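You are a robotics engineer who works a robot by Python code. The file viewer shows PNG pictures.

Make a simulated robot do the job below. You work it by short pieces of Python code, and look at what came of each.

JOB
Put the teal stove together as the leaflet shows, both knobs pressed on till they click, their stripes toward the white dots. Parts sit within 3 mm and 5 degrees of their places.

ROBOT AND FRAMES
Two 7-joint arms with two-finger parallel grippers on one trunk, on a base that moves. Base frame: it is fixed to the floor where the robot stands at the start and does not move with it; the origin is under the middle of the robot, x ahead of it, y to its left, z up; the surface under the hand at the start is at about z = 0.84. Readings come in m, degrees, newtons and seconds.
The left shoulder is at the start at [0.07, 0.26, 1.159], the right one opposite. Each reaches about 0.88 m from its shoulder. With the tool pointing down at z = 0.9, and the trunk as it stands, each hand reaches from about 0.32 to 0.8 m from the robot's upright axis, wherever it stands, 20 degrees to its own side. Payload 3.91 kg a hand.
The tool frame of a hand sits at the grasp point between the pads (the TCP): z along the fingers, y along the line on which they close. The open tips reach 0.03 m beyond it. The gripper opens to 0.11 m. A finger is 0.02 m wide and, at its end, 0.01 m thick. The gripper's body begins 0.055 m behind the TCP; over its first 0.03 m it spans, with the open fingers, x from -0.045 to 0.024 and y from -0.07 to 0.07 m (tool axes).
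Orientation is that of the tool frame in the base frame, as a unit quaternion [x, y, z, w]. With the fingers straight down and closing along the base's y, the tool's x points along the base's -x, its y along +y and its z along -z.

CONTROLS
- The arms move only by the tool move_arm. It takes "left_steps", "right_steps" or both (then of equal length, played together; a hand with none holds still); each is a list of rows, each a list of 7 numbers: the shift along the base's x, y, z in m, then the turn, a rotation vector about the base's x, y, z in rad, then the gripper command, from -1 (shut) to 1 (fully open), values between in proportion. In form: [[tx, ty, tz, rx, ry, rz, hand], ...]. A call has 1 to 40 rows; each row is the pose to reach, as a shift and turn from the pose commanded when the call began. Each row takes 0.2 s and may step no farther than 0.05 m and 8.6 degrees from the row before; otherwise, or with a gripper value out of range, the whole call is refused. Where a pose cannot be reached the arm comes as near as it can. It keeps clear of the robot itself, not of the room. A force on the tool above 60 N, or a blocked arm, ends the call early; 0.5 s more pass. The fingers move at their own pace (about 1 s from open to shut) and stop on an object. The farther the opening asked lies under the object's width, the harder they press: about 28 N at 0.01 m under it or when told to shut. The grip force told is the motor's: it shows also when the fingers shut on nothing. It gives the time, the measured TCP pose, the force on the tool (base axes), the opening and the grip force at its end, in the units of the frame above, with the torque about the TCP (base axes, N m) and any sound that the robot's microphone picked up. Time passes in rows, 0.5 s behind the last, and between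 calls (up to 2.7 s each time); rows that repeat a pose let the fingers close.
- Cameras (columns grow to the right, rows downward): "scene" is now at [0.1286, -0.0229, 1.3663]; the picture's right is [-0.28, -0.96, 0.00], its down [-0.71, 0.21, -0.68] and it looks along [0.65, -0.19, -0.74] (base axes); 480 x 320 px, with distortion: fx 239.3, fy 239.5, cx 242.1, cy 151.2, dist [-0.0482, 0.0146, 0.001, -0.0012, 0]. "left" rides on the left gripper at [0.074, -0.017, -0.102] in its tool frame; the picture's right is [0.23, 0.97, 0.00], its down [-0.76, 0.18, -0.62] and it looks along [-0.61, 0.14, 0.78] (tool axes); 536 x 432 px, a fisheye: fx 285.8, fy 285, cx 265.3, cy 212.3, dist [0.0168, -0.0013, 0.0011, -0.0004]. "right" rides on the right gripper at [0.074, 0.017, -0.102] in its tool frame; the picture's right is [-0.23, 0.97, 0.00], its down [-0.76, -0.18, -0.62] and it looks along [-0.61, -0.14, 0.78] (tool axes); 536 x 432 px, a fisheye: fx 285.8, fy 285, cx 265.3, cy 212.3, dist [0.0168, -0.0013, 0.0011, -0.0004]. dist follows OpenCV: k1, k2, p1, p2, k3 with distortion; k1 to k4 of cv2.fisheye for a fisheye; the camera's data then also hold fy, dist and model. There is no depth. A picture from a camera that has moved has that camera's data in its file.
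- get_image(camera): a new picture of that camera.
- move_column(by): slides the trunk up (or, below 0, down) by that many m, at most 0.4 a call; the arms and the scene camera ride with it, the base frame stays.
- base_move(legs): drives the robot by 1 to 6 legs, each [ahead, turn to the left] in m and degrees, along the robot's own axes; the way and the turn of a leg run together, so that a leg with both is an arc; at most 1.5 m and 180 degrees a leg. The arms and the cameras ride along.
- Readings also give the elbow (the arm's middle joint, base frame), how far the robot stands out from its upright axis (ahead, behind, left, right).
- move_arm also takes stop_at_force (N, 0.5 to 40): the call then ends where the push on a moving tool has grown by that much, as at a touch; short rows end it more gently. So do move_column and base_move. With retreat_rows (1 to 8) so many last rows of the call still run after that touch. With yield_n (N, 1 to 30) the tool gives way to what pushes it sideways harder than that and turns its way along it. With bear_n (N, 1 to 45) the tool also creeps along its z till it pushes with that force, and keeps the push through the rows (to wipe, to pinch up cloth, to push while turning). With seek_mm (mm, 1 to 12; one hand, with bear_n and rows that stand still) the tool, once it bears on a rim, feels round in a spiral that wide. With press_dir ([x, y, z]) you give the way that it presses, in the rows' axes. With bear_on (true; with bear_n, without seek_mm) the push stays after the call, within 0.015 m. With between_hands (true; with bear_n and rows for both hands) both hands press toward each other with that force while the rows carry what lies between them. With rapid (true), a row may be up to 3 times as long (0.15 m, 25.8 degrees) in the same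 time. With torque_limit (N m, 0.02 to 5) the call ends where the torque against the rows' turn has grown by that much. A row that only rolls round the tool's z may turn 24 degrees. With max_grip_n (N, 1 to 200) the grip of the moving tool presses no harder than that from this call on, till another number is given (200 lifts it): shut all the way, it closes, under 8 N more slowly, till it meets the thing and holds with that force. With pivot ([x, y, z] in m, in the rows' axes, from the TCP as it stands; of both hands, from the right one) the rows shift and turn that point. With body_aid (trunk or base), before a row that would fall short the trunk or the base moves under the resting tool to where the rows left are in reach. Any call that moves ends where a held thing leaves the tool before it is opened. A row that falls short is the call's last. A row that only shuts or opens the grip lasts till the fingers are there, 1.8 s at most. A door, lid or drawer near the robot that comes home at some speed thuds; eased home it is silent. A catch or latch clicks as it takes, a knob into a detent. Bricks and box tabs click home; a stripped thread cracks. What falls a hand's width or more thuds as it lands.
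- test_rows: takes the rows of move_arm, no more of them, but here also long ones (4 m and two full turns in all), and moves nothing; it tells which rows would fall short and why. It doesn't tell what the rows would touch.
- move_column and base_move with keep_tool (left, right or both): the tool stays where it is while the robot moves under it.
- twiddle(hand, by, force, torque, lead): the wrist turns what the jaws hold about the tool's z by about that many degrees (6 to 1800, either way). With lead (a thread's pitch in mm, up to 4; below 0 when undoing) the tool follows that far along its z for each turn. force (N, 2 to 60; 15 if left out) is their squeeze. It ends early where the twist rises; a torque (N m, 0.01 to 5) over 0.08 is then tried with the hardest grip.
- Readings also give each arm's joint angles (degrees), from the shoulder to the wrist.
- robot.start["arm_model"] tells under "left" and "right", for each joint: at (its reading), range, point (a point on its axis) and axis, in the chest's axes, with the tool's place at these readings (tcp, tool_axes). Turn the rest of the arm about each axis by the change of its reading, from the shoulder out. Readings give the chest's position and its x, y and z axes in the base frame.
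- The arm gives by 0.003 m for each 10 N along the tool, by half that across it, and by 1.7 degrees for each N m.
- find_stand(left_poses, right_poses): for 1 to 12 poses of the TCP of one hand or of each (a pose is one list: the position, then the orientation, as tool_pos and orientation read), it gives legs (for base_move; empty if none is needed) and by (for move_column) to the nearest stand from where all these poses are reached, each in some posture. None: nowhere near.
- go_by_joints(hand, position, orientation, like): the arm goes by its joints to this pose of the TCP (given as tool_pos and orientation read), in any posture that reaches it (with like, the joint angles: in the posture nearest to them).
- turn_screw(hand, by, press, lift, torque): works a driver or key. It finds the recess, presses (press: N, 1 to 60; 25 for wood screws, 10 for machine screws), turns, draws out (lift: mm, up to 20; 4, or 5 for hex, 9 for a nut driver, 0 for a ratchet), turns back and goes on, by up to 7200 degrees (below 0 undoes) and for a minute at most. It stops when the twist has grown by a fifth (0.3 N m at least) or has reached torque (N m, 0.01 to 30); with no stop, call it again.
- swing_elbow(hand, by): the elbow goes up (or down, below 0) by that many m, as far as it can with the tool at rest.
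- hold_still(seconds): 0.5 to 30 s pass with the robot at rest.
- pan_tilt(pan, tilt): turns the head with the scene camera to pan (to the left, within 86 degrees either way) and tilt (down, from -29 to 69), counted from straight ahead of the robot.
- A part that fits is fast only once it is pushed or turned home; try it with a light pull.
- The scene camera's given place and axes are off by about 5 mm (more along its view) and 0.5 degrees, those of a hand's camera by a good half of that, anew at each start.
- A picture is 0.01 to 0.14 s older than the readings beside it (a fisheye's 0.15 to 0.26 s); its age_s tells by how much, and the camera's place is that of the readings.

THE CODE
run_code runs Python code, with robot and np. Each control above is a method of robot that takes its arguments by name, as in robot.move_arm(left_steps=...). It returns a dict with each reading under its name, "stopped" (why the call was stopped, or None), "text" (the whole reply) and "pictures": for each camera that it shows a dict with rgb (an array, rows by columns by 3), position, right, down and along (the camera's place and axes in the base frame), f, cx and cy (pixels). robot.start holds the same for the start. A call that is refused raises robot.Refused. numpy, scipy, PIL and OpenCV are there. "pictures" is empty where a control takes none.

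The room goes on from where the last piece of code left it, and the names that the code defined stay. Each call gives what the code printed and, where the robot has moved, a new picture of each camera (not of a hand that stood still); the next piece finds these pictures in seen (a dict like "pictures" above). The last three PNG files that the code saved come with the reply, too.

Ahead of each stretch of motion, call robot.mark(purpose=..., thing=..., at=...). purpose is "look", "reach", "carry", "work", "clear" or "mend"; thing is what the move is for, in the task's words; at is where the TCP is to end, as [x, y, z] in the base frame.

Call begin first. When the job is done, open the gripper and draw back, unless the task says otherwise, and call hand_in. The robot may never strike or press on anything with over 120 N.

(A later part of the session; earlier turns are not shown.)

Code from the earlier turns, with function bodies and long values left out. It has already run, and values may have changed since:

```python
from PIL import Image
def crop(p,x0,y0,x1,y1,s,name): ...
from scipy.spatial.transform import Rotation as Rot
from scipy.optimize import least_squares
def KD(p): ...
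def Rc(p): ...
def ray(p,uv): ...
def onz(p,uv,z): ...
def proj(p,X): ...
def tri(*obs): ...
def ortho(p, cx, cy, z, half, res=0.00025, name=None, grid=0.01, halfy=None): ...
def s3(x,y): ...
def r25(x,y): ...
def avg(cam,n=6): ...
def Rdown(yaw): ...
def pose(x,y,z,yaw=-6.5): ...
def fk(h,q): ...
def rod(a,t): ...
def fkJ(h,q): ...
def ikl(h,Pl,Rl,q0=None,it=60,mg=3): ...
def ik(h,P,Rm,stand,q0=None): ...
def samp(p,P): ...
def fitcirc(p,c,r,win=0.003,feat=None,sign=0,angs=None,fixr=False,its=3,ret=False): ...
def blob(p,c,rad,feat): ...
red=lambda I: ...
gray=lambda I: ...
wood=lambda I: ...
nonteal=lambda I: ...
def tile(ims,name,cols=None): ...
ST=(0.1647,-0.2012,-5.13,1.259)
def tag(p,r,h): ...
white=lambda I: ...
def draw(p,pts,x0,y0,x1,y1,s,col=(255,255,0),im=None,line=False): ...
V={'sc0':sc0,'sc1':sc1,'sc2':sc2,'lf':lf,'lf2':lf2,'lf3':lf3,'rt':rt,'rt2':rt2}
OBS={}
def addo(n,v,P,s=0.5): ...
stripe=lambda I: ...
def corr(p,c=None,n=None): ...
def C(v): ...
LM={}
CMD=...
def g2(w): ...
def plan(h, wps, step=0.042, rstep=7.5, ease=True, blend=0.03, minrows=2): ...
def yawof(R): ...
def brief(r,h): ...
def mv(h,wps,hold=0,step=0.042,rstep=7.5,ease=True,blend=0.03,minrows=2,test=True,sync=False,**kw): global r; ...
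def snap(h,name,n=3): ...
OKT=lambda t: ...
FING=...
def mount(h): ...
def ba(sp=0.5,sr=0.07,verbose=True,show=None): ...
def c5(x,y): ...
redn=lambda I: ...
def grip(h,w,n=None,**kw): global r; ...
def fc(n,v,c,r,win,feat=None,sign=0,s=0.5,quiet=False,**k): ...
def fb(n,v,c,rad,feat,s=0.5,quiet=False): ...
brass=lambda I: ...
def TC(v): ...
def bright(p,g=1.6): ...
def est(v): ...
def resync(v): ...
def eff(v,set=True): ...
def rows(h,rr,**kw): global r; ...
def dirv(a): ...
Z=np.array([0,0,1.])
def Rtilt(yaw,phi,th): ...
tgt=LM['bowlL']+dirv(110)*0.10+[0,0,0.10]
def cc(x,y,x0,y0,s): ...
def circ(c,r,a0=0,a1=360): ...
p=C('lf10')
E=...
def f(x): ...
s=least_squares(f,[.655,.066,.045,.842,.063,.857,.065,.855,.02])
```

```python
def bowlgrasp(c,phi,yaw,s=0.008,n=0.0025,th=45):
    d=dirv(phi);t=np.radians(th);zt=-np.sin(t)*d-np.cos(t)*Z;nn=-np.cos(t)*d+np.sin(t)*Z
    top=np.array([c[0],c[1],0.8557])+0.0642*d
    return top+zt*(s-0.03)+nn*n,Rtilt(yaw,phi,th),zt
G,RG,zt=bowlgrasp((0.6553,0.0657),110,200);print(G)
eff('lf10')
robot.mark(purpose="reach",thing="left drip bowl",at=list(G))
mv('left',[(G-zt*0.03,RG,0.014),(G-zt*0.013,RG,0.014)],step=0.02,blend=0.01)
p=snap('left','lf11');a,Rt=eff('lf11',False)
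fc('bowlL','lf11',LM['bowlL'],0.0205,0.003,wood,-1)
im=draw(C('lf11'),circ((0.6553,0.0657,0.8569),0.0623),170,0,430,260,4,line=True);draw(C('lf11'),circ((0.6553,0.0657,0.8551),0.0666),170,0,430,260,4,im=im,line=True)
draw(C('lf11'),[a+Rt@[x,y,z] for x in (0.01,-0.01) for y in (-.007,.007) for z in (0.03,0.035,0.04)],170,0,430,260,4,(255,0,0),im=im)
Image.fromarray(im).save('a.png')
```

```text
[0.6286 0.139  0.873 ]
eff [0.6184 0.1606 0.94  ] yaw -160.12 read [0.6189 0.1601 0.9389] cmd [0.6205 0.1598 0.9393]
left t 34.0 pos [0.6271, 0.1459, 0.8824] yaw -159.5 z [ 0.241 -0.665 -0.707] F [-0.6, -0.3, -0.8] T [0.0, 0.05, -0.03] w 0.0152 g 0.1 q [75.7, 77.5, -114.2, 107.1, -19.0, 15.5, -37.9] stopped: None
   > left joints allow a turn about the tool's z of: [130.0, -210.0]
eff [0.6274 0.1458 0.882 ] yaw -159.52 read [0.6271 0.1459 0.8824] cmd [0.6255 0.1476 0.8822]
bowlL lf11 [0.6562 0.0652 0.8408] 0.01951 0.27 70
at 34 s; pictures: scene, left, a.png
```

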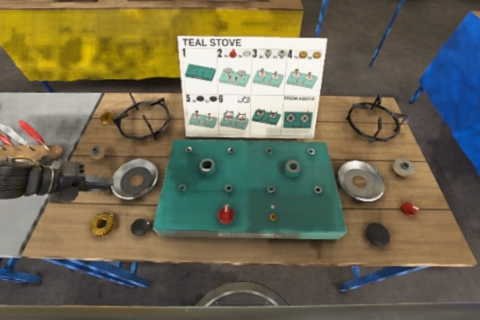

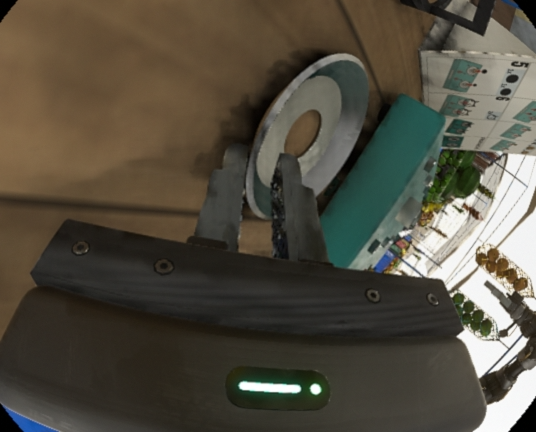

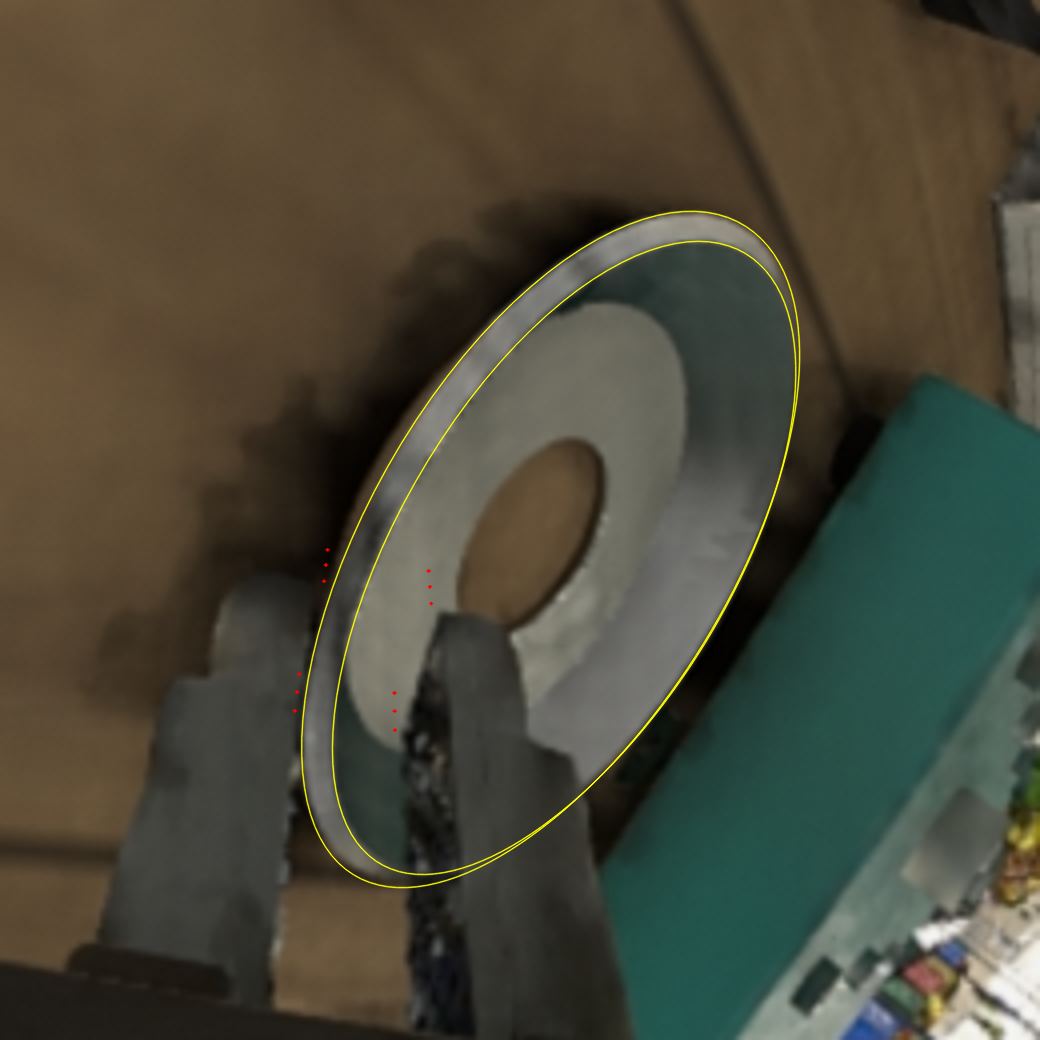

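```python
eff('lf11')
mv('left',[(G-zt*0.008,),(G+zt*0.0005,)],step=0.005,blend=0.002,ease=False,stop_at_force=4)
grip('left',0.0)
p=snap('left','lf12');a,Rt=eff('lf12',False)
im=draw(C('lf12'),circ((0.6553,0.0657,0.8569),0.0623),170,0,430,260,4,line=True);draw(C('lf12'),circ((0.6553,0.0657,0.8551),0.0666),170,0,430,260,4,im=im,line=True)
Image.fromarray(im).save('a.png')
```

```text
eff [0.6274 0.1458 0.882 ] yaw -159.52 read [0.6271 0.1459 0.8824] cmd [0.6255 0.1476 0.8822]
left t 35.4 pos [0.6282, 0.14, 0.8734] yaw -159.7 z [ 0.242 -0.665 -0.707] F [0.0, 0.3, 0.7] T [-0.02, -0.01, -0.03] w 0.0151 g 0.1 q [74.4, 76.3, -114.3, 106.6, -17.6, 14.7, -37.9] stopped: stopped in row 3 (left hand): the force on the tool changed by as much as was asked; the commanded pose now lies on the row's line, as far along as the tool got
   > left joints allow a turn about the tool's z of: [130.0, -210.0]
   > stopped in row 3 (left hand): the force on the tool changed by as much as was asked; the commanded pose now lies on the row's line, as far along as the tool got
left t 35.9 pos [0.629, 0.1404, 0.8743] yaw -159.7 z [ 0.247 -0.665 -0.705] F [0.2, -0.2, 3.0] T [-0.08, -0.21, -0.03] w 0.0031 g 27.5 q [74.3, 76.3, -114.3, 106.7, -17.4, 14.8, -38.0] stopped: None
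   > left_mean force: [0.09, -0.02, 1.06]
   > right_mean force: [0.35, 0.17, 0.16]
   > left joints allow a turn about the tool's z of: [130.0, -210.0]
eff [0.6279 0.1408 0.8745] yaw -159.82 read [0.629  0.1404 0.8743] cmd [0.6282 0.14   0.8734]
at 36 s; pictures: scene, left, a.png
```

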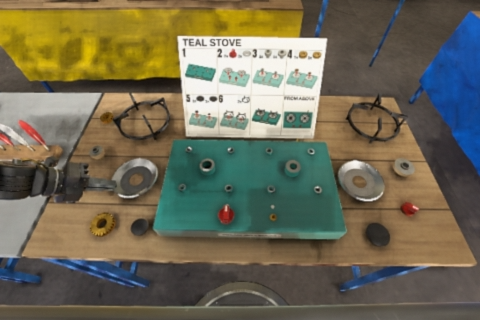

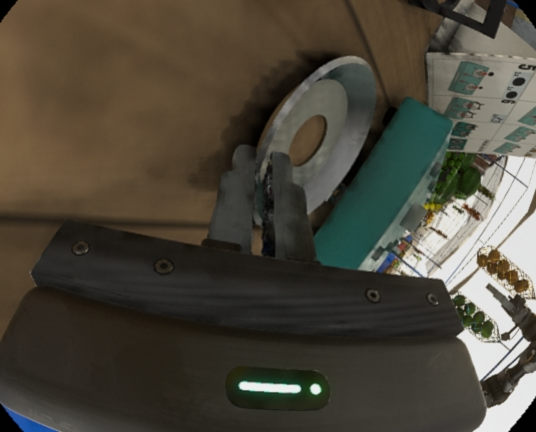

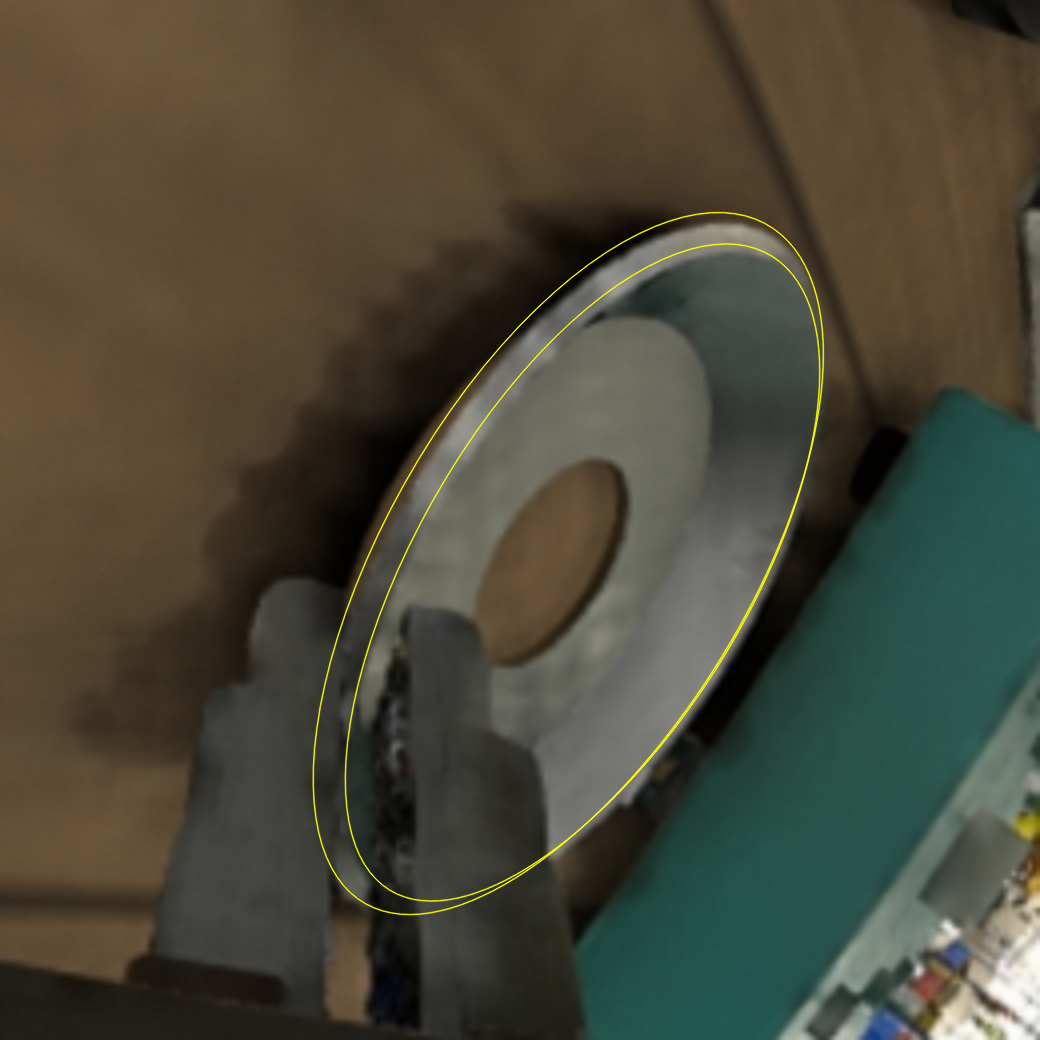

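```python
eff('lf12')
Gp,Rp,ztp=bowlgrasp(LM['tubeL'],85,175,n=0)
robot.mark(purpose="carry",thing="left drip bowl",at=list(Gp+[0,0,0.07]))
c0=CMD['left'][0]
mv('left',[(c0+[0,0.003,0.115],),(Gp+[0,0,0.118],Rp)],step=0.03,blend=0.035)
p=snap('left','lf13');a,Rt=eff('lf13',False);s=snap('scene','sc6')
crop(bright(p,1.3),210,30,410,250,5,'a.png')
crop(s,160,120,260,200,10,'b.png')
```

```text
eff [0.6279 0.1408 0.8745] yaw -159.82 read [0.629  0.1404 0.8743] cmd [0.6282 0.14   0.8734]
left t 38.9 pos [0.6387, -0.073, 0.9878] yaw 174.9 z [-0.063 -0.707 -0.704] F [0.0, 0.2, -1.3] T [0.05, 0.01, 0.01] w 0.0025 g 27.9 q [88.1, 52.5, -104.7, 116.1, -35.6, 12.9, -25.4] stopped: None
   > left joints allow a turn about the tool's z of: [150.0, -200.0]
eff [ 0.6391 -0.0721  0.9883] yaw 175.00 read [ 0.6387 -0.073   0.9878] cmd [ 0.6385 -0.0715  0.9893]
at 39 s; pictures: scene, left, a.png, b.png
```

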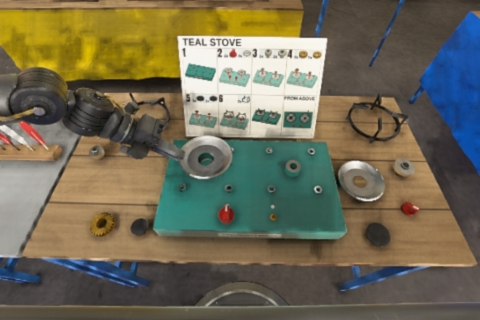

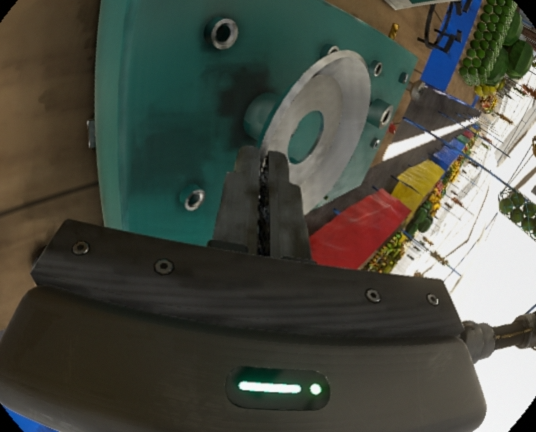

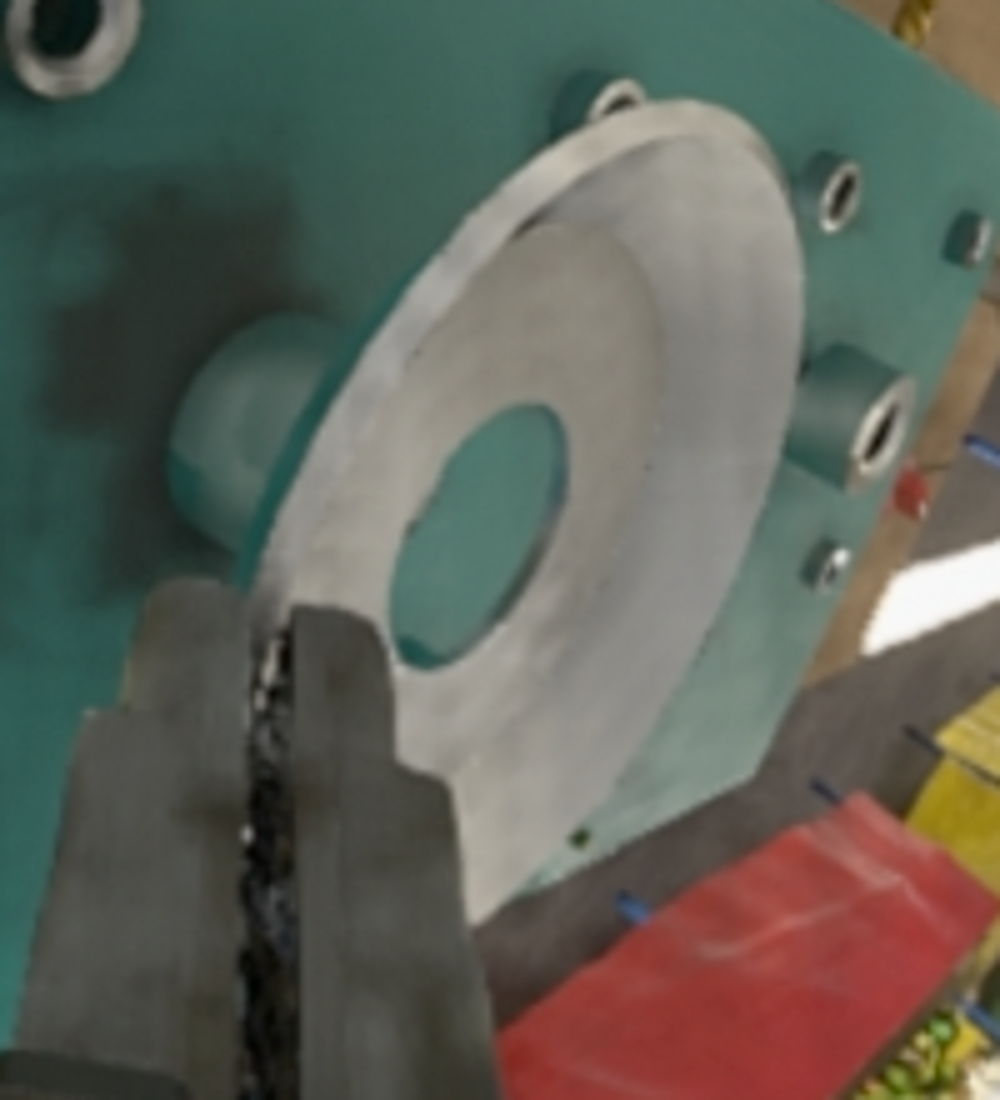

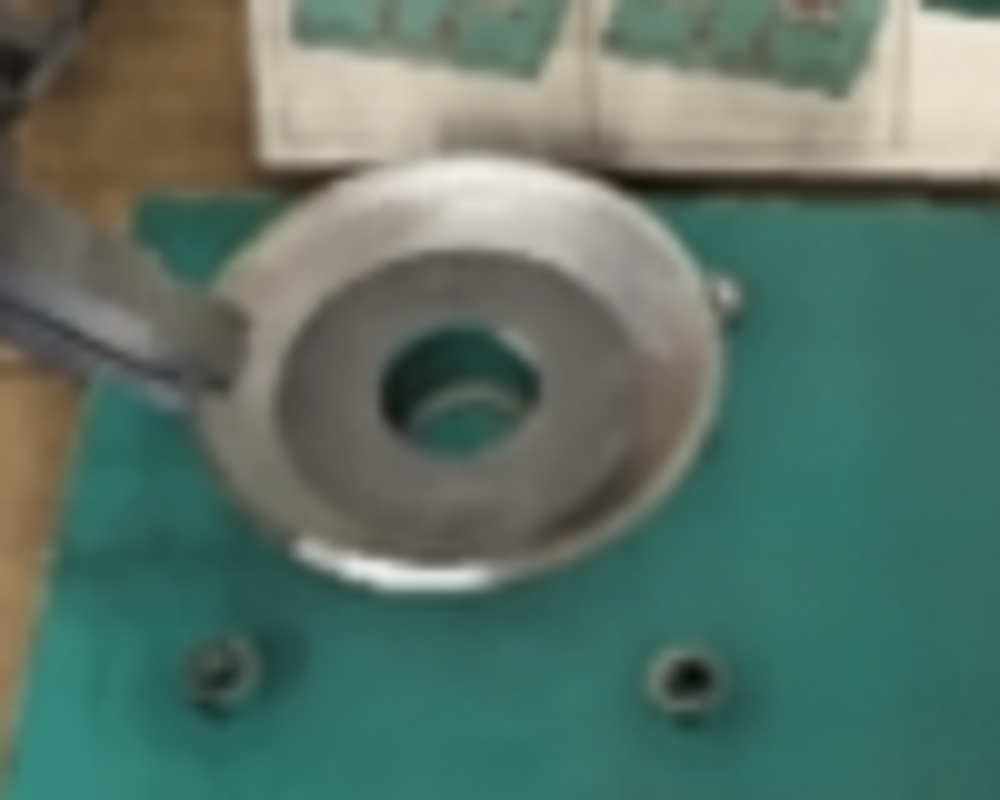

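```python
for n in ('kLBL','kLFL'): fc(n,'lf13',LM[n],0.0093,0.003,nonteal,-1,s=0.5)
OBS[('tubeR','lf13')]=(cc(882,434,210,30,5),0.5);OBS[('kRBL','lf13')]=(cc(841,197,210,30,5),0.5);OBS[('kRFR','lf13')]=(cc(837,571,210,30,5),0.7)
for n in ('kLFL','kLFR','kRFL','kRFR','kRBR','kRBL'): fc(n,'sc6',LM[n],0.0093,0.0035,nonteal,-1,s=0.5)
fc('tubeR','sc6',LM['tubeR'],0.0095,0.003,red,1,s=0.3);fb('dotR','sc6',LM['dotR'],0.011,red,0.3)
ba(show=['tubeL','tubeR','dotL','spR','bowlR','stripeR'])
def fitpose(sets,c0,prior=None):
    # sets: (picture, pixels, radius, height along axis, weight)
    def f(x):
        c=x[:3];n=np.array([x[3],x[4],1.]);n/=np.linalg.norm(n);out=[]
        e1=np.cross([0,1,0],n);e1/=np.linalg.norm(e1);e2=np.cross(n,e1);a=np.linspace(0,2*np.pi,361)
        for p,uv,rr,hh,w in sets:
            q=proj(p,c+hh*n+rr*(np.outer(np.cos(a),e1)+np.outer(np.sin(a),e2)));uv=np.array(uv)
            k=np.linalg.norm(uv[:,None]-(q[None,:-1]+q[None,1:])/2,axis=2).argmin(1);t=q[k+1]-q[k];t/=np.linalg.norm(t,axis=1,keepdims=True);d=uv-q[k]
            out+=list(w*(t[:,0]*d[:,1]-t[:,1]*d[:,0]))
        return np.array(out)
    s=least_squares(f,np.r_[c0,0,0],x_scale=[1e-3]*3+[.02]*2,loss='soft_l1',diff_step=None);n=np.array([s.x[3],s.x[4],1.]);n/=np.linalg.norm(n)
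    print('centre',s.x[:3],'axis',n,'lean %.1f'%np.degrees(np.arccos(n[2])),'res %.2f'%np.abs(s.fun).mean());return s.x[:3],n
H=lambda L:[cc(*a,210,30,5) for a in L];Sx=lambda L:[cc(*a,160,120,10) for a in L]
p=C('lf13');s=C('sc6')
hs=[(p,H([(530,402),(562,425),(568,480),(545,560),(500,630),(430,672),(393,635),(395,565),(440,480),(485,422)]),0.0205,0,1),
(p,H([(685,99),(620,110),(540,152),(460,228),(390,315),(320,430),(270,540),(750,125)]),0.0666,0.0136,1),
(p,H([(804,290),(795,400),(765,510),(710,640),(635,765),(550,868),(690,134),(620,158),(550,205)]),0.0623,0.0154,1),
(p,H([(570,222),(635,255),(662,350),(648,470),(605,590)]),0.0465,0,0.7)]
ss=[(s,Sx([(462,324),(520,345),(541,388),(515,437),(455,457),(398,437),(379,392),(405,343)]),0.0205,0,1.5),
(s,Sx([(470,248),(590,285),(640,385),(575,512),(310,490),(275,395),(340,288)]),0.0465,0,1.5),
(s,Sx([(470,154),(640,205),(724,355),(660,505),(430,591),(250,510),(290,215)]),0.0666,0.0136,1)]
fitpose(hs,[0.632,-0.151,0.955]);cb,nb=fitpose(hs+ss,[0.632,-0.151,0.955])
```

```text
kLBL lf13 [ 0.6953 -0.1008  0.9166] 0.00963 0.1 72
kLFL lf13 [ 0.5785 -0.0864  0.9166] 0.00974 0.22 72
kLFL sc6 [ 0.5798 -0.0866  0.9166] 0.00997 0.28 72
kLFR sc6 [ 0.5665 -0.2018  0.9166] 0.01016 0.31 72
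kRFL sc6 [ 0.5538 -0.3084  0.9166] 0.01037 0.36 72
kRFR sc6 [ 0.5406 -0.4243  0.9166] 0.01153 0.31 72
kRBR sc6 [ 0.6568 -0.4384  0.9166] 0.01109 0.44 72
kRBL sc6 [ 0.6708 -0.3213  0.9166] 0.01066 0.37 72
tubeR sc6 [ 0.6056 -0.3732  0.93  ] 0.00902 0.46 72
dotR sc6 [ 0.5098 -0.3048  0.909 ]
scene [-1.82 -4.79  0.87  0.33  0.24  0.11  0.  ] +- [1.66 2.4  1.73 0.21 0.15 0.09 0.19]
left [ 2.55  1.12  1.51 -0.34 -0.11 -0.07  0.03] +- [0.41 0.59 0.91 0.11 0.1  0.08 0.16]
right [-1.63  2.55  0.96 -0.24 -0.03 -0.14  0.  ] +- [1.28 1.4  1.51 0.17 0.15 0.11 0.19]
bowlR [ 0.5873 -0.5855  0.8411] [1.2 1.2 0.9]
dotL [ 0.5225 -0.1954  0.9095] [0.5 0.4 0.9]
spR [ 0.4829 -0.3019  0.911 ] [0.7 0.7 1.1]
stripeR [ 0.4842 -0.6948  0.8656] [1.3 1.4 1.3]
tubeL [ 0.6315 -0.151   0.9306] [0.7 0.8 0.9]
tubeR [ 0.6056 -0.3735  0.9306] [0.7 0.7 0.9]
chi2 42.67340094560205 dof 175
fingers left [[0.3, 0.4], [-0.0, -0.9], [-0.3, 0.2], [-0.3, 0.3], [-0.2, -0.7], [0.9, -0.4]] [-0.0005  0.0007 -0.0005]
centre [ 0.633  -0.1511  0.9545] axis [ 0.0412 -0.0433  0.9982] lean 3.4 res 0.25
centre [ 0.6331 -0.1509  0.9546] axis [ 0.0408 -0.044   0.9982] lean 3.4 res 0.26
at 39 s; pictures: none, as the robot has not moved
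```

```python
def aim(v,cb,nb,target,dyaw=0):
    h=V[v]['h'];a,Rt=eff(v);ax=np.cross(nb,Z);dR=Rot.from_euler('z',dyaw,degrees=True)*Rot.from_rotvec(ax/(np.linalg.norm(ax)+1e-12)*np.arcsin(np.linalg.norm(ax)))
    return np.array(target)+dR.apply(a-cb),dR*CMD[h][1]
T,RT=aim('lf13',cb,nb,[0.6315,-0.151,0.936])
robot.mark(purpose="carry",thing="left drip bowl",at=list(T-[0,0,0.0245]))
mv('left',[(T,RT)],step=0.012)
p=snap('left','lf14');a,Rt=eff('lf14',False);s=snap('scene','sc7')
for n in ('kLBL','kLFL'): fc(n,'lf14',LM[n],0.0093,0.003,nonteal,-1,s=0.5);print(LM[n])
crop(bright(p,1.3),210,30,410,250,5,'a.png')
crop(s,160,120,260,200,10,'b.png')
```

```text
eff [ 0.6396 -0.0721  0.988 ] yaw 175.00 read [ 0.6387 -0.073   0.9878] cmd [ 0.6385 -0.0715  0.9893]
left t 40.2 pos [0.6357, -0.0712, 0.9659] yaw 172.6 z [-0.034 -0.734 -0.678] F [-0.2, 0.3, -0.7] T [0.05, 0.0, 0.01] w 0.0025 g 28.2 q [83.8, 53.9, -105.1, 116.0, -31.4, 10.4, -30.4] stopped: None
   > left joints allow a turn about the tool's z of: [140.0, -200.0]
eff [ 0.6357 -0.0703  0.9657] yaw 172.51 read [ 0.6357 -0.0712  0.9659] cmd [ 0.6367 -0.0708  0.9661]
kLBL lf14 [ 0.6959 -0.1002  0.9173] 0.00962 0.08 72
[ 0.6961 -0.1001  0.9173]
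kLFL lf14 [ 0.579  -0.086   0.9172] 0.00916 0.24 44
[ 0.5799 -0.0858  0.9172]
at 40 s; pictures: scene, left, a.png, b.png
```

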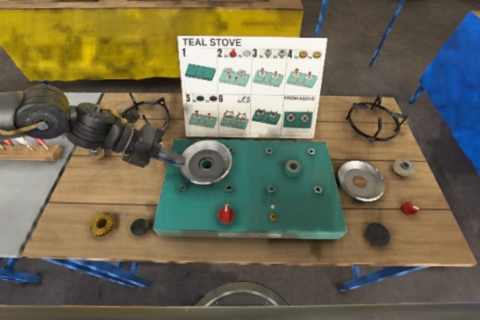

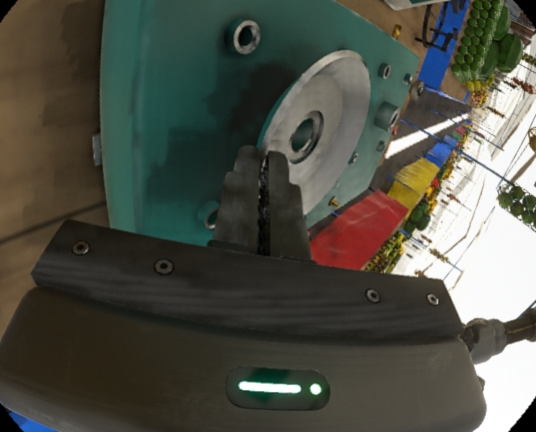

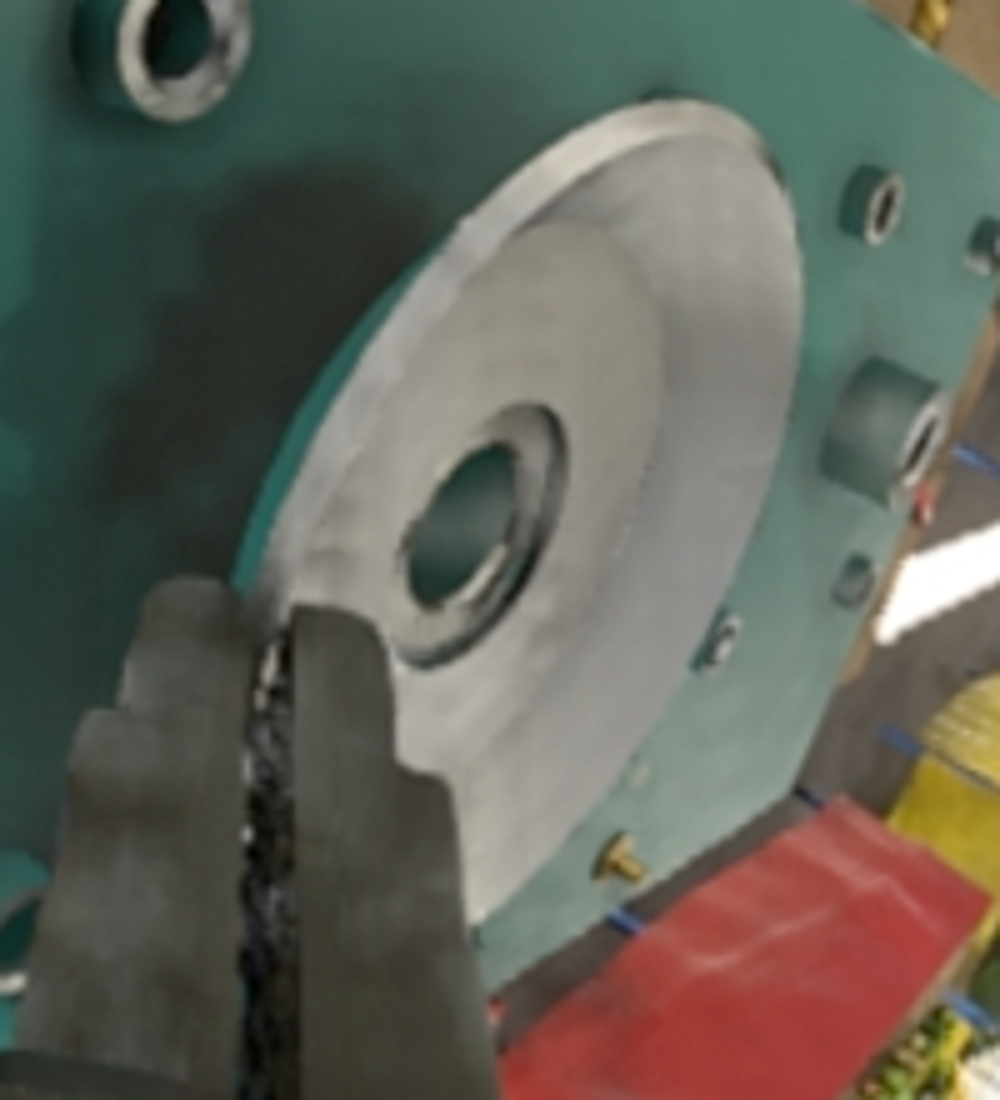

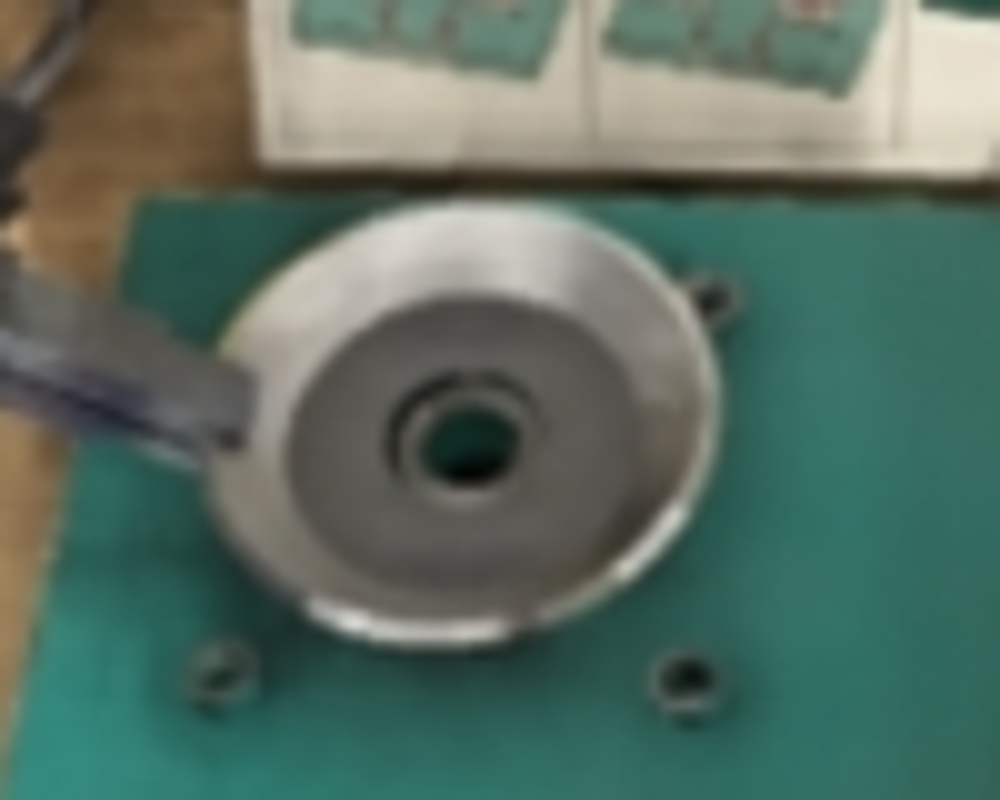

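```python
del OBS[('kLFL','lf14')]
eff('lf14')
mv('left',[(T-[0,0,0.002],),(T-[0,0,0.0245],)],step=0.005,blend=0.001,ease=False,stop_at_force=3)
p=snap('left','lf15');a,Rt=eff('lf15',False);s=snap('scene','sc8')
crop(bright(p,1.3),210,30,410,250,4,'a.png')
```

```text
eff [ 0.6357 -0.0703  0.9657] yaw 172.51 read [ 0.6357 -0.0712  0.9659] cmd [ 0.6367 -0.0708  0.9661]
left t 41.6 pos [0.6367, -0.0721, 0.943] yaw 172.6 z [-0.034 -0.734 -0.678] F [-1.6, 0.3, -0.3] T [-0.03, 0.05, -0.06] w 0.0025 g 27.9 q [80.9, 52.8, -105.6, 113.7, -29.9, 10.0, -33.0] stopped: None
   > left joints allow a turn about the tool's z of: [140.0, -210.0]
eff [ 0.6355 -0.0717  0.9424] yaw 172.48 read [ 0.6367 -0.0721  0.943 ] cmd [ 0.6367 -0.0708  0.9416]
at 42 s; pictures: scene, left, a.png
```

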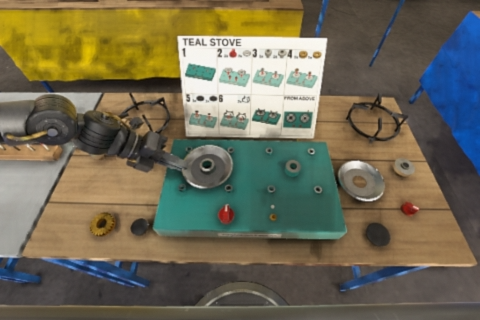

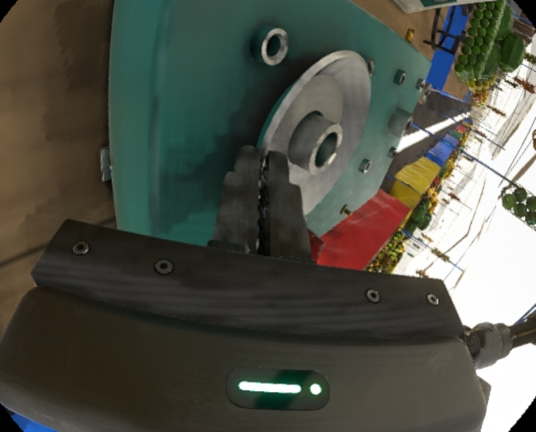

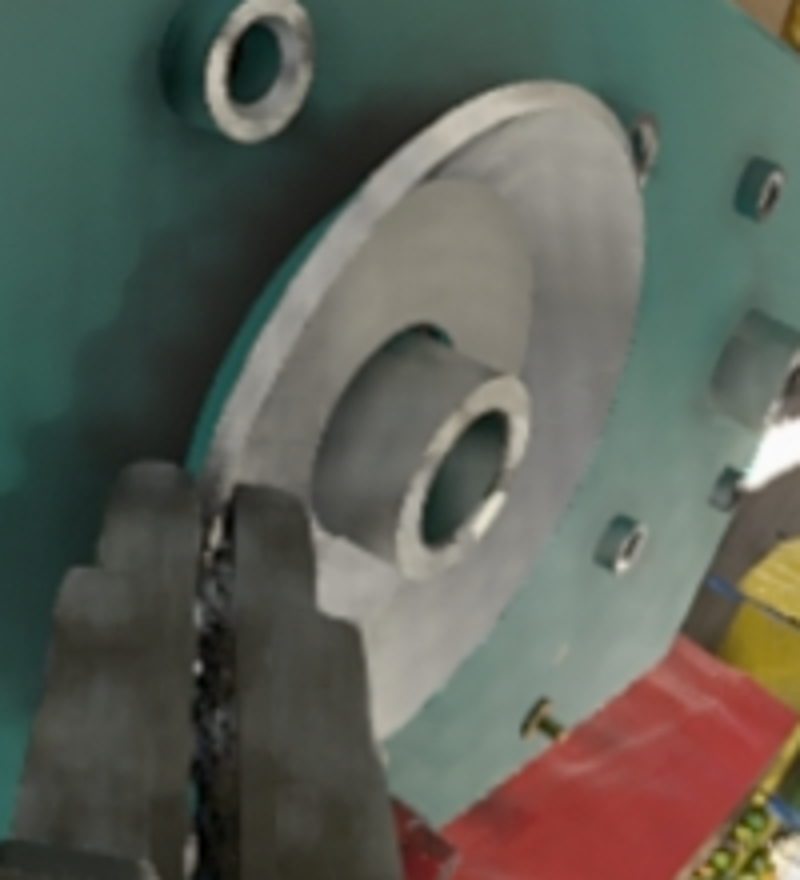

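```python
fc('tubeL','lf15',LM['tubeL'],0.0125,0.002,red,1,s=0.5);fc('kLBL','lf15',LM['kLBL'],0.0093,0.003,nonteal,-1,s=0.5)
OBS[('kRFL','lf15')]=(cc(631,548,210,30,4),0.6);OBS[('kRBL','lf15')]=(cc(771,193,210,30,4),0.6)
c0=CMD['left'][0];zt=CMD['left'][1].as_matrix()[:,2]
robot.mark(purpose="clear",thing="left drip bowl",at=list(c0-zt*0.05))
grip('left',0.011)
mv('left',[(c0-zt*0.012+[0,0,0.001],None,0.011),(c0-zt*0.05+[0,0,0.003],None,0.011),([0.70,0.12,1.02],Rtilt(205,100,15),0.04),([0.742,0.187,0.985],Rdown(-130),0.07)],step=0.035,blend=0.02)
p=snap('left','lf16');a,Rt=eff('lf16',False);s=snap('scene','sc9')
crop(s,160,120,260,200,8,'b.png')
```

```text
tubeL lf15 [ 0.6311 -0.1483  0.9306] 0.01299 0.2 72
kLBL lf15 [ 0.6948 -0.0972  0.9173] 0.00944 0.1 72
left t 42.2 pos [0.6369, -0.0722, 0.9428] yaw 172.6 z [-0.034 -0.734 -0.678] F [-0.3, 0.0, 0.0] T [-0.03, -0.01, -0.02] w 0.0108 g 0.0 q [80.9, 52.8, -105.6, 113.7, -29.9, 10.1, -33.1] stopped: None
   > left_mean force: [-0.62, -0.32, 0.02]
   > right_mean force: [-0.25, 0.17, -0.06]
   > left joints allow a turn about the tool's z of: [140.0, -210.0]
left t 45.4 pos [0.743, 0.1861, 0.9857] yaw -130.1 z [-0.003  0.001 -1.   ] F [1.0, -0.6, -0.5] T [0.01, 0.0, -0.03] w 0.0708 g 0.1 q [104.0, 49.4, -117.0, 88.0, -74.1, 9.7, 2.9] stopped: None
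   > left joints allow a turn about the tool's z of: [180.0, -170.0]
eff [0.7417 0.1857 0.986 ] yaw -129.97 read [0.743  0.1861 0.9857] cmd [0.742 0.187 0.985]
at 45 s; pictures: scene, left, b.png
```

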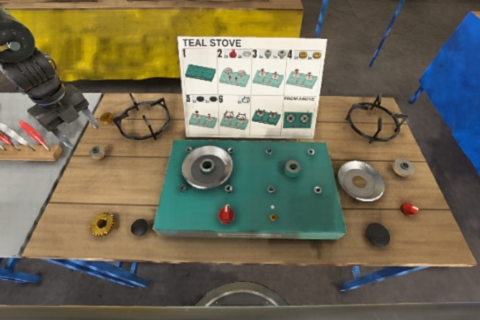

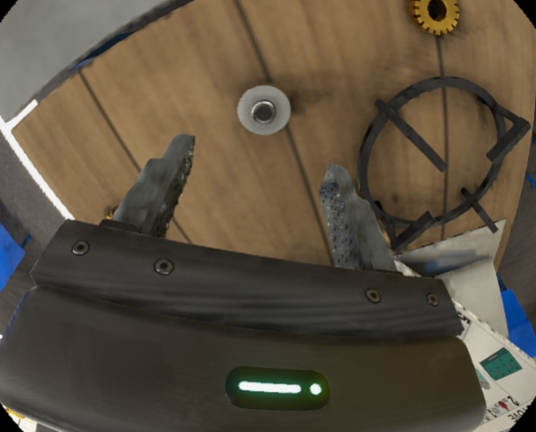

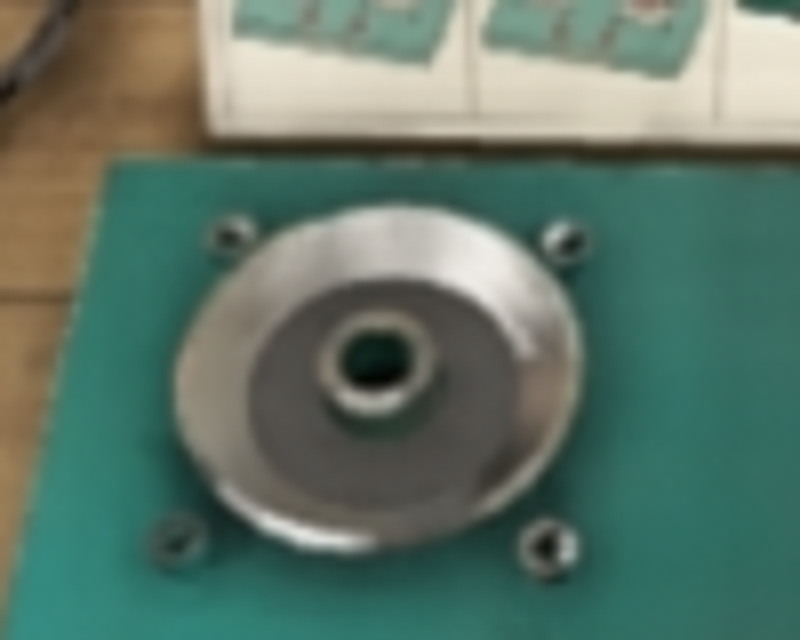

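```python
print(blob(C('sc9'),LM['dotR'],0.011,red),LM['dotR'])
e,qR=ik('right',[0.489,-0.688,1.0],Rdown(52).as_matrix(),ST,[100,45,-120,110,-65,0,80]);print(e,qR)
robot.mark(purpose="reach",thing="right knob",at=[0.489,-0.688,0.882])
r=robot.go_by_joints(hand='right',position=[0.489,-0.688,1.0],orientation=list(Rdown(52).as_quat()),like=list(qR));brief(r,'right')
CMD['right']=[np.array([0.489,-0.688,1.0]),Rdown(52),0.11]
p=snap('right','rt3');eff('rt3',False)
tile([ortho(C('rt3'),0.489,-0.688,z,0.03,0.0001,grid=0.005) for z in (0.8656,0.851)],'a.png')
crop(p,100,90,460,290,4,'b.png')
```

```text
[ 0.5099 -0.3049  0.9095] [ 0.5099 -0.3048  0.9095]
0.05926661367590727 [ 116.8283   73.078  -122.2973  127.1086  -80.2968    2.1453   84.9336]
right t 50.2 pos [0.4892, -0.6879, 0.9988] yaw 52.1 z [-0.002 -0.001 -1.   ] F [-0.6, -0.3, 0.7] T [-0.03, 0.01, 0.0] w 0.1098 g 0.0 q [116.9, 73.1, -121.9, 126.7, -80.7, 2.5, 84.5] stopped: None
eff [ 0.4899 -0.6888  1.0002] yaw 52.04 read [ 0.4892 -0.6879  0.9988] cmd [ 0.489 -0.688  1.   ]
at 50 s; pictures: scene, right, a.png, b.png
```

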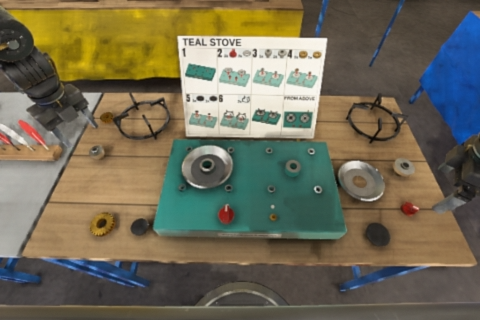

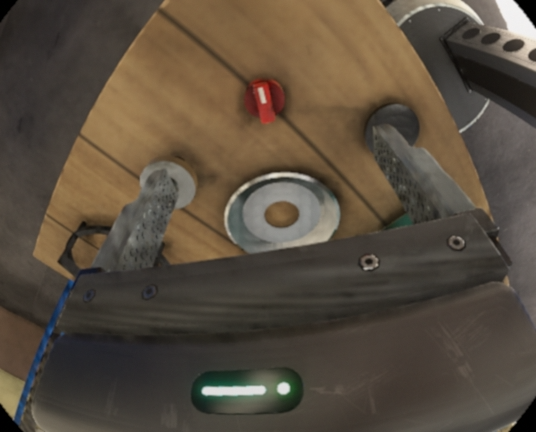

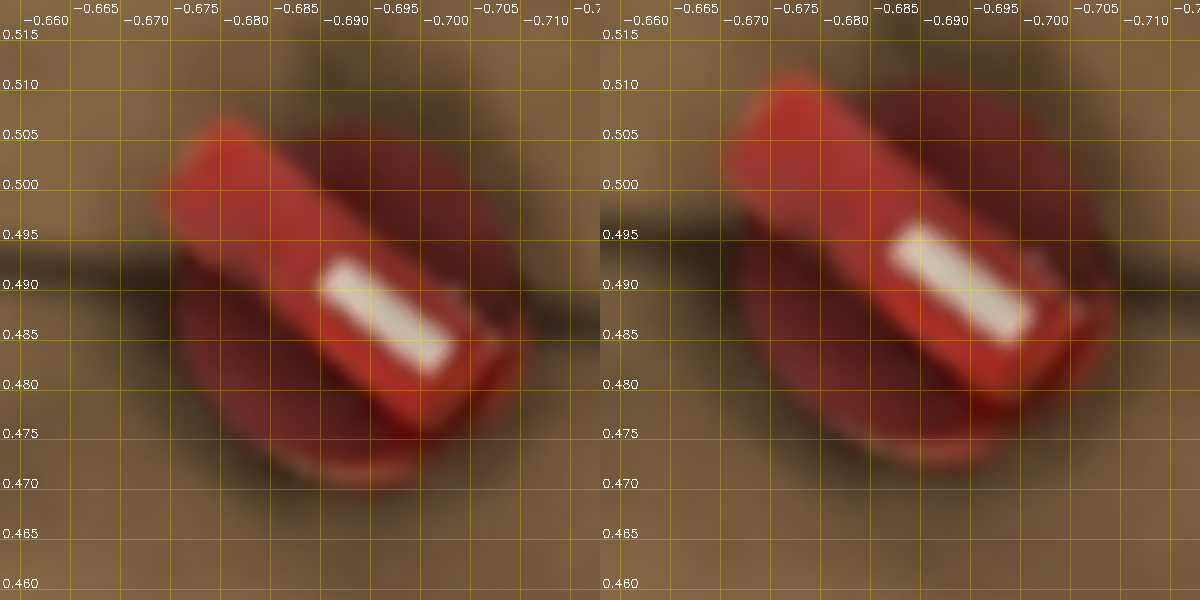

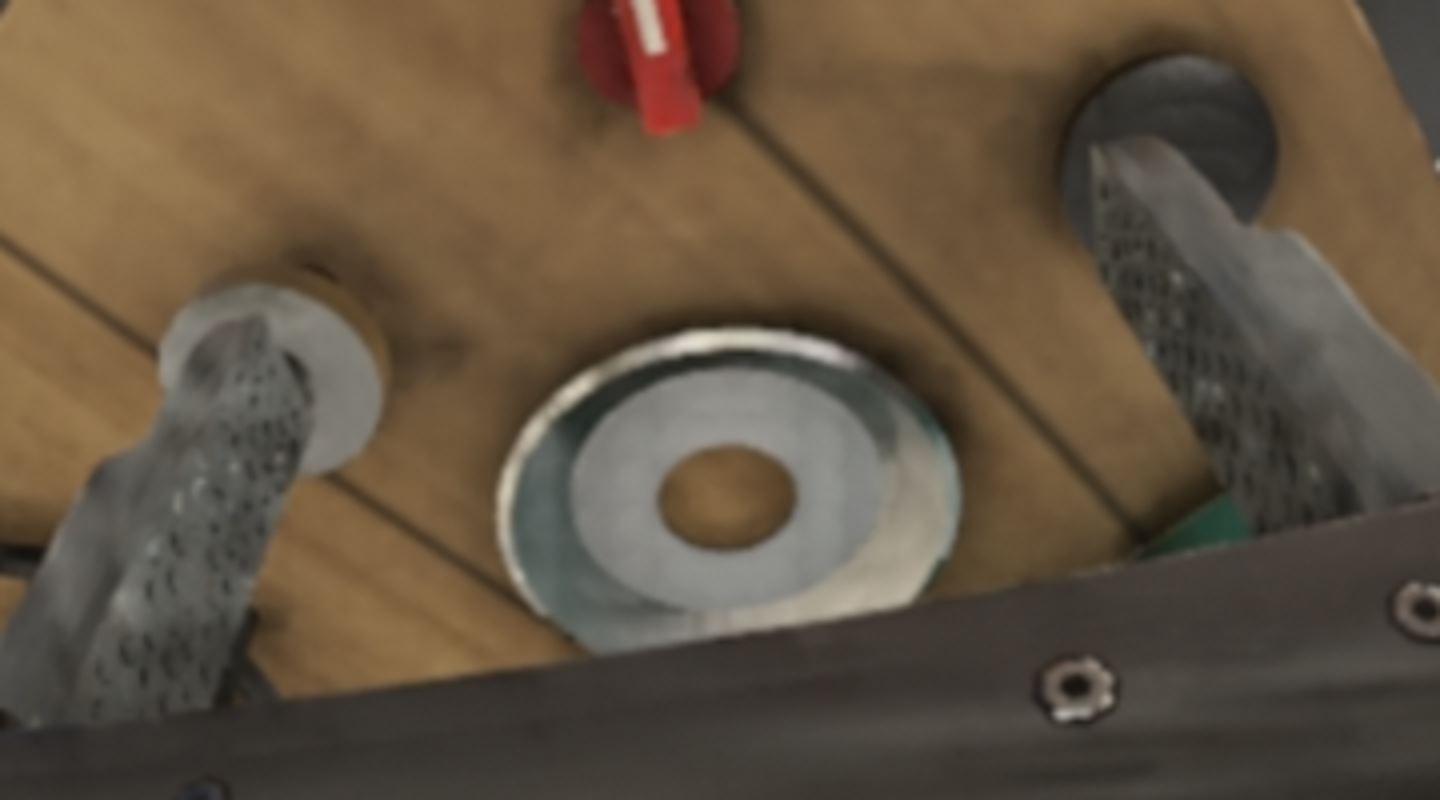

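```python
FING['right']=[(0.11,1,-1,(164.5,168.1)),(0.11,-1,-1,(177.9,194.5)),(0.11,1,1,(372.7,126.3)),(0.11,-1,1,(374.3,156.5))]
fb('stripeR','rt3',(0.4875,-0.6965,0.8656),0.011,stripe);fc('bowlR','rt3',LM['bowlR'],0.02,0.004,wood,-1)
fc('bodyS','lf16',LM['bodyS'],0.0205,0.003,wood,1)
ba(show=['stripeR','bowlR','bodyS','spR'])
kc=LM['stripeR']-0.0088*dirv(-128.5);print(kc)
eff('rt3')
mv('right',[([kc[0],kc[1],0.912],Rdown(51.5),0.034)],minrows=6)
p=snap('right','rt4');eff('rt4',False)
crop(p,150,70,380,290,5,'b.png')
```

```text
stripeR rt3 [ 0.4875 -0.6965  0.8656]
bowlR rt3 [ 0.5894 -0.586   0.8411] 0.01953 0.27 72
bodyS lf16 [0.7444 0.1885 0.8784] 0.02065 0.1 72
scene [-1.   -5.02  1.19  0.36  0.14  0.03  0.01] +- [1.57 2.35 1.65 0.21 0.13 0.08 0.19]
left [ 2.69  0.74  0.83 -0.4  -0.06 -0.13  0.06] +- [0.39 0.54 0.81 0.1  0.09 0.07 0.16]
right [-2.17  2.24  1.78 -0.4   0.14 -0.2  -0.01] +- [0.53 0.65 1.04 0.14 0.12 0.09 0.17]
bodyS [0.745  0.1886 0.8792] [0.6 0.6 1.3]
bowlR [ 0.5889 -0.5852  0.8413] [0.8 0.7 0.8]
spR [ 0.4835 -0.3021  0.9111] [0.6 0.6 0.9]
stripeR [ 0.4871 -0.6956  0.8649] [0.7 0.7 1.2]
chi2 71.79250679954504 dof 199
fingers left [[-0.2, 0.6], [0.2, -0.4], [0.1, 0.1], [-0.4, 0.5], [-0.4, -0.4], [0.9, -0.5]] [-0.0006  0.001  -0.0002]
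fingers right [[0.2, -0.3], [-0.4, 0.2], [-0.4, -0.7], [-0.9, 0.9]] [-0.0006  0.001  -0.0002]
[ 0.4926 -0.6887  0.8649]
eff [ 0.4894 -0.6886  1.0001] yaw 52.05 read [ 0.4892 -0.6879  0.9988] cmd [ 0.489 -0.688  1.   ]
right t 51.8 pos [0.4929, -0.6887, 0.9113] yaw 51.6 z [ 0.005 -0.002 -1.   ] F [-0.4, 0.0, 0.0] T [0.01, 0.01, 0.0] w 0.0333 g 0.0 q [101.5, 70.6, -124.4, 120.4, -67.6, -8.5, 80.1] stopped: None
   > right joints allow a turn about the tool's z of: [90.0, -250.0]
eff [ 0.4932 -0.6887  0.9108] yaw 51.67 read [ 0.4929 -0.6887  0.9113] cmd [ 0.4926 -0.6887  0.912 ]
at 52 s; pictures: scene, right, b.png
```

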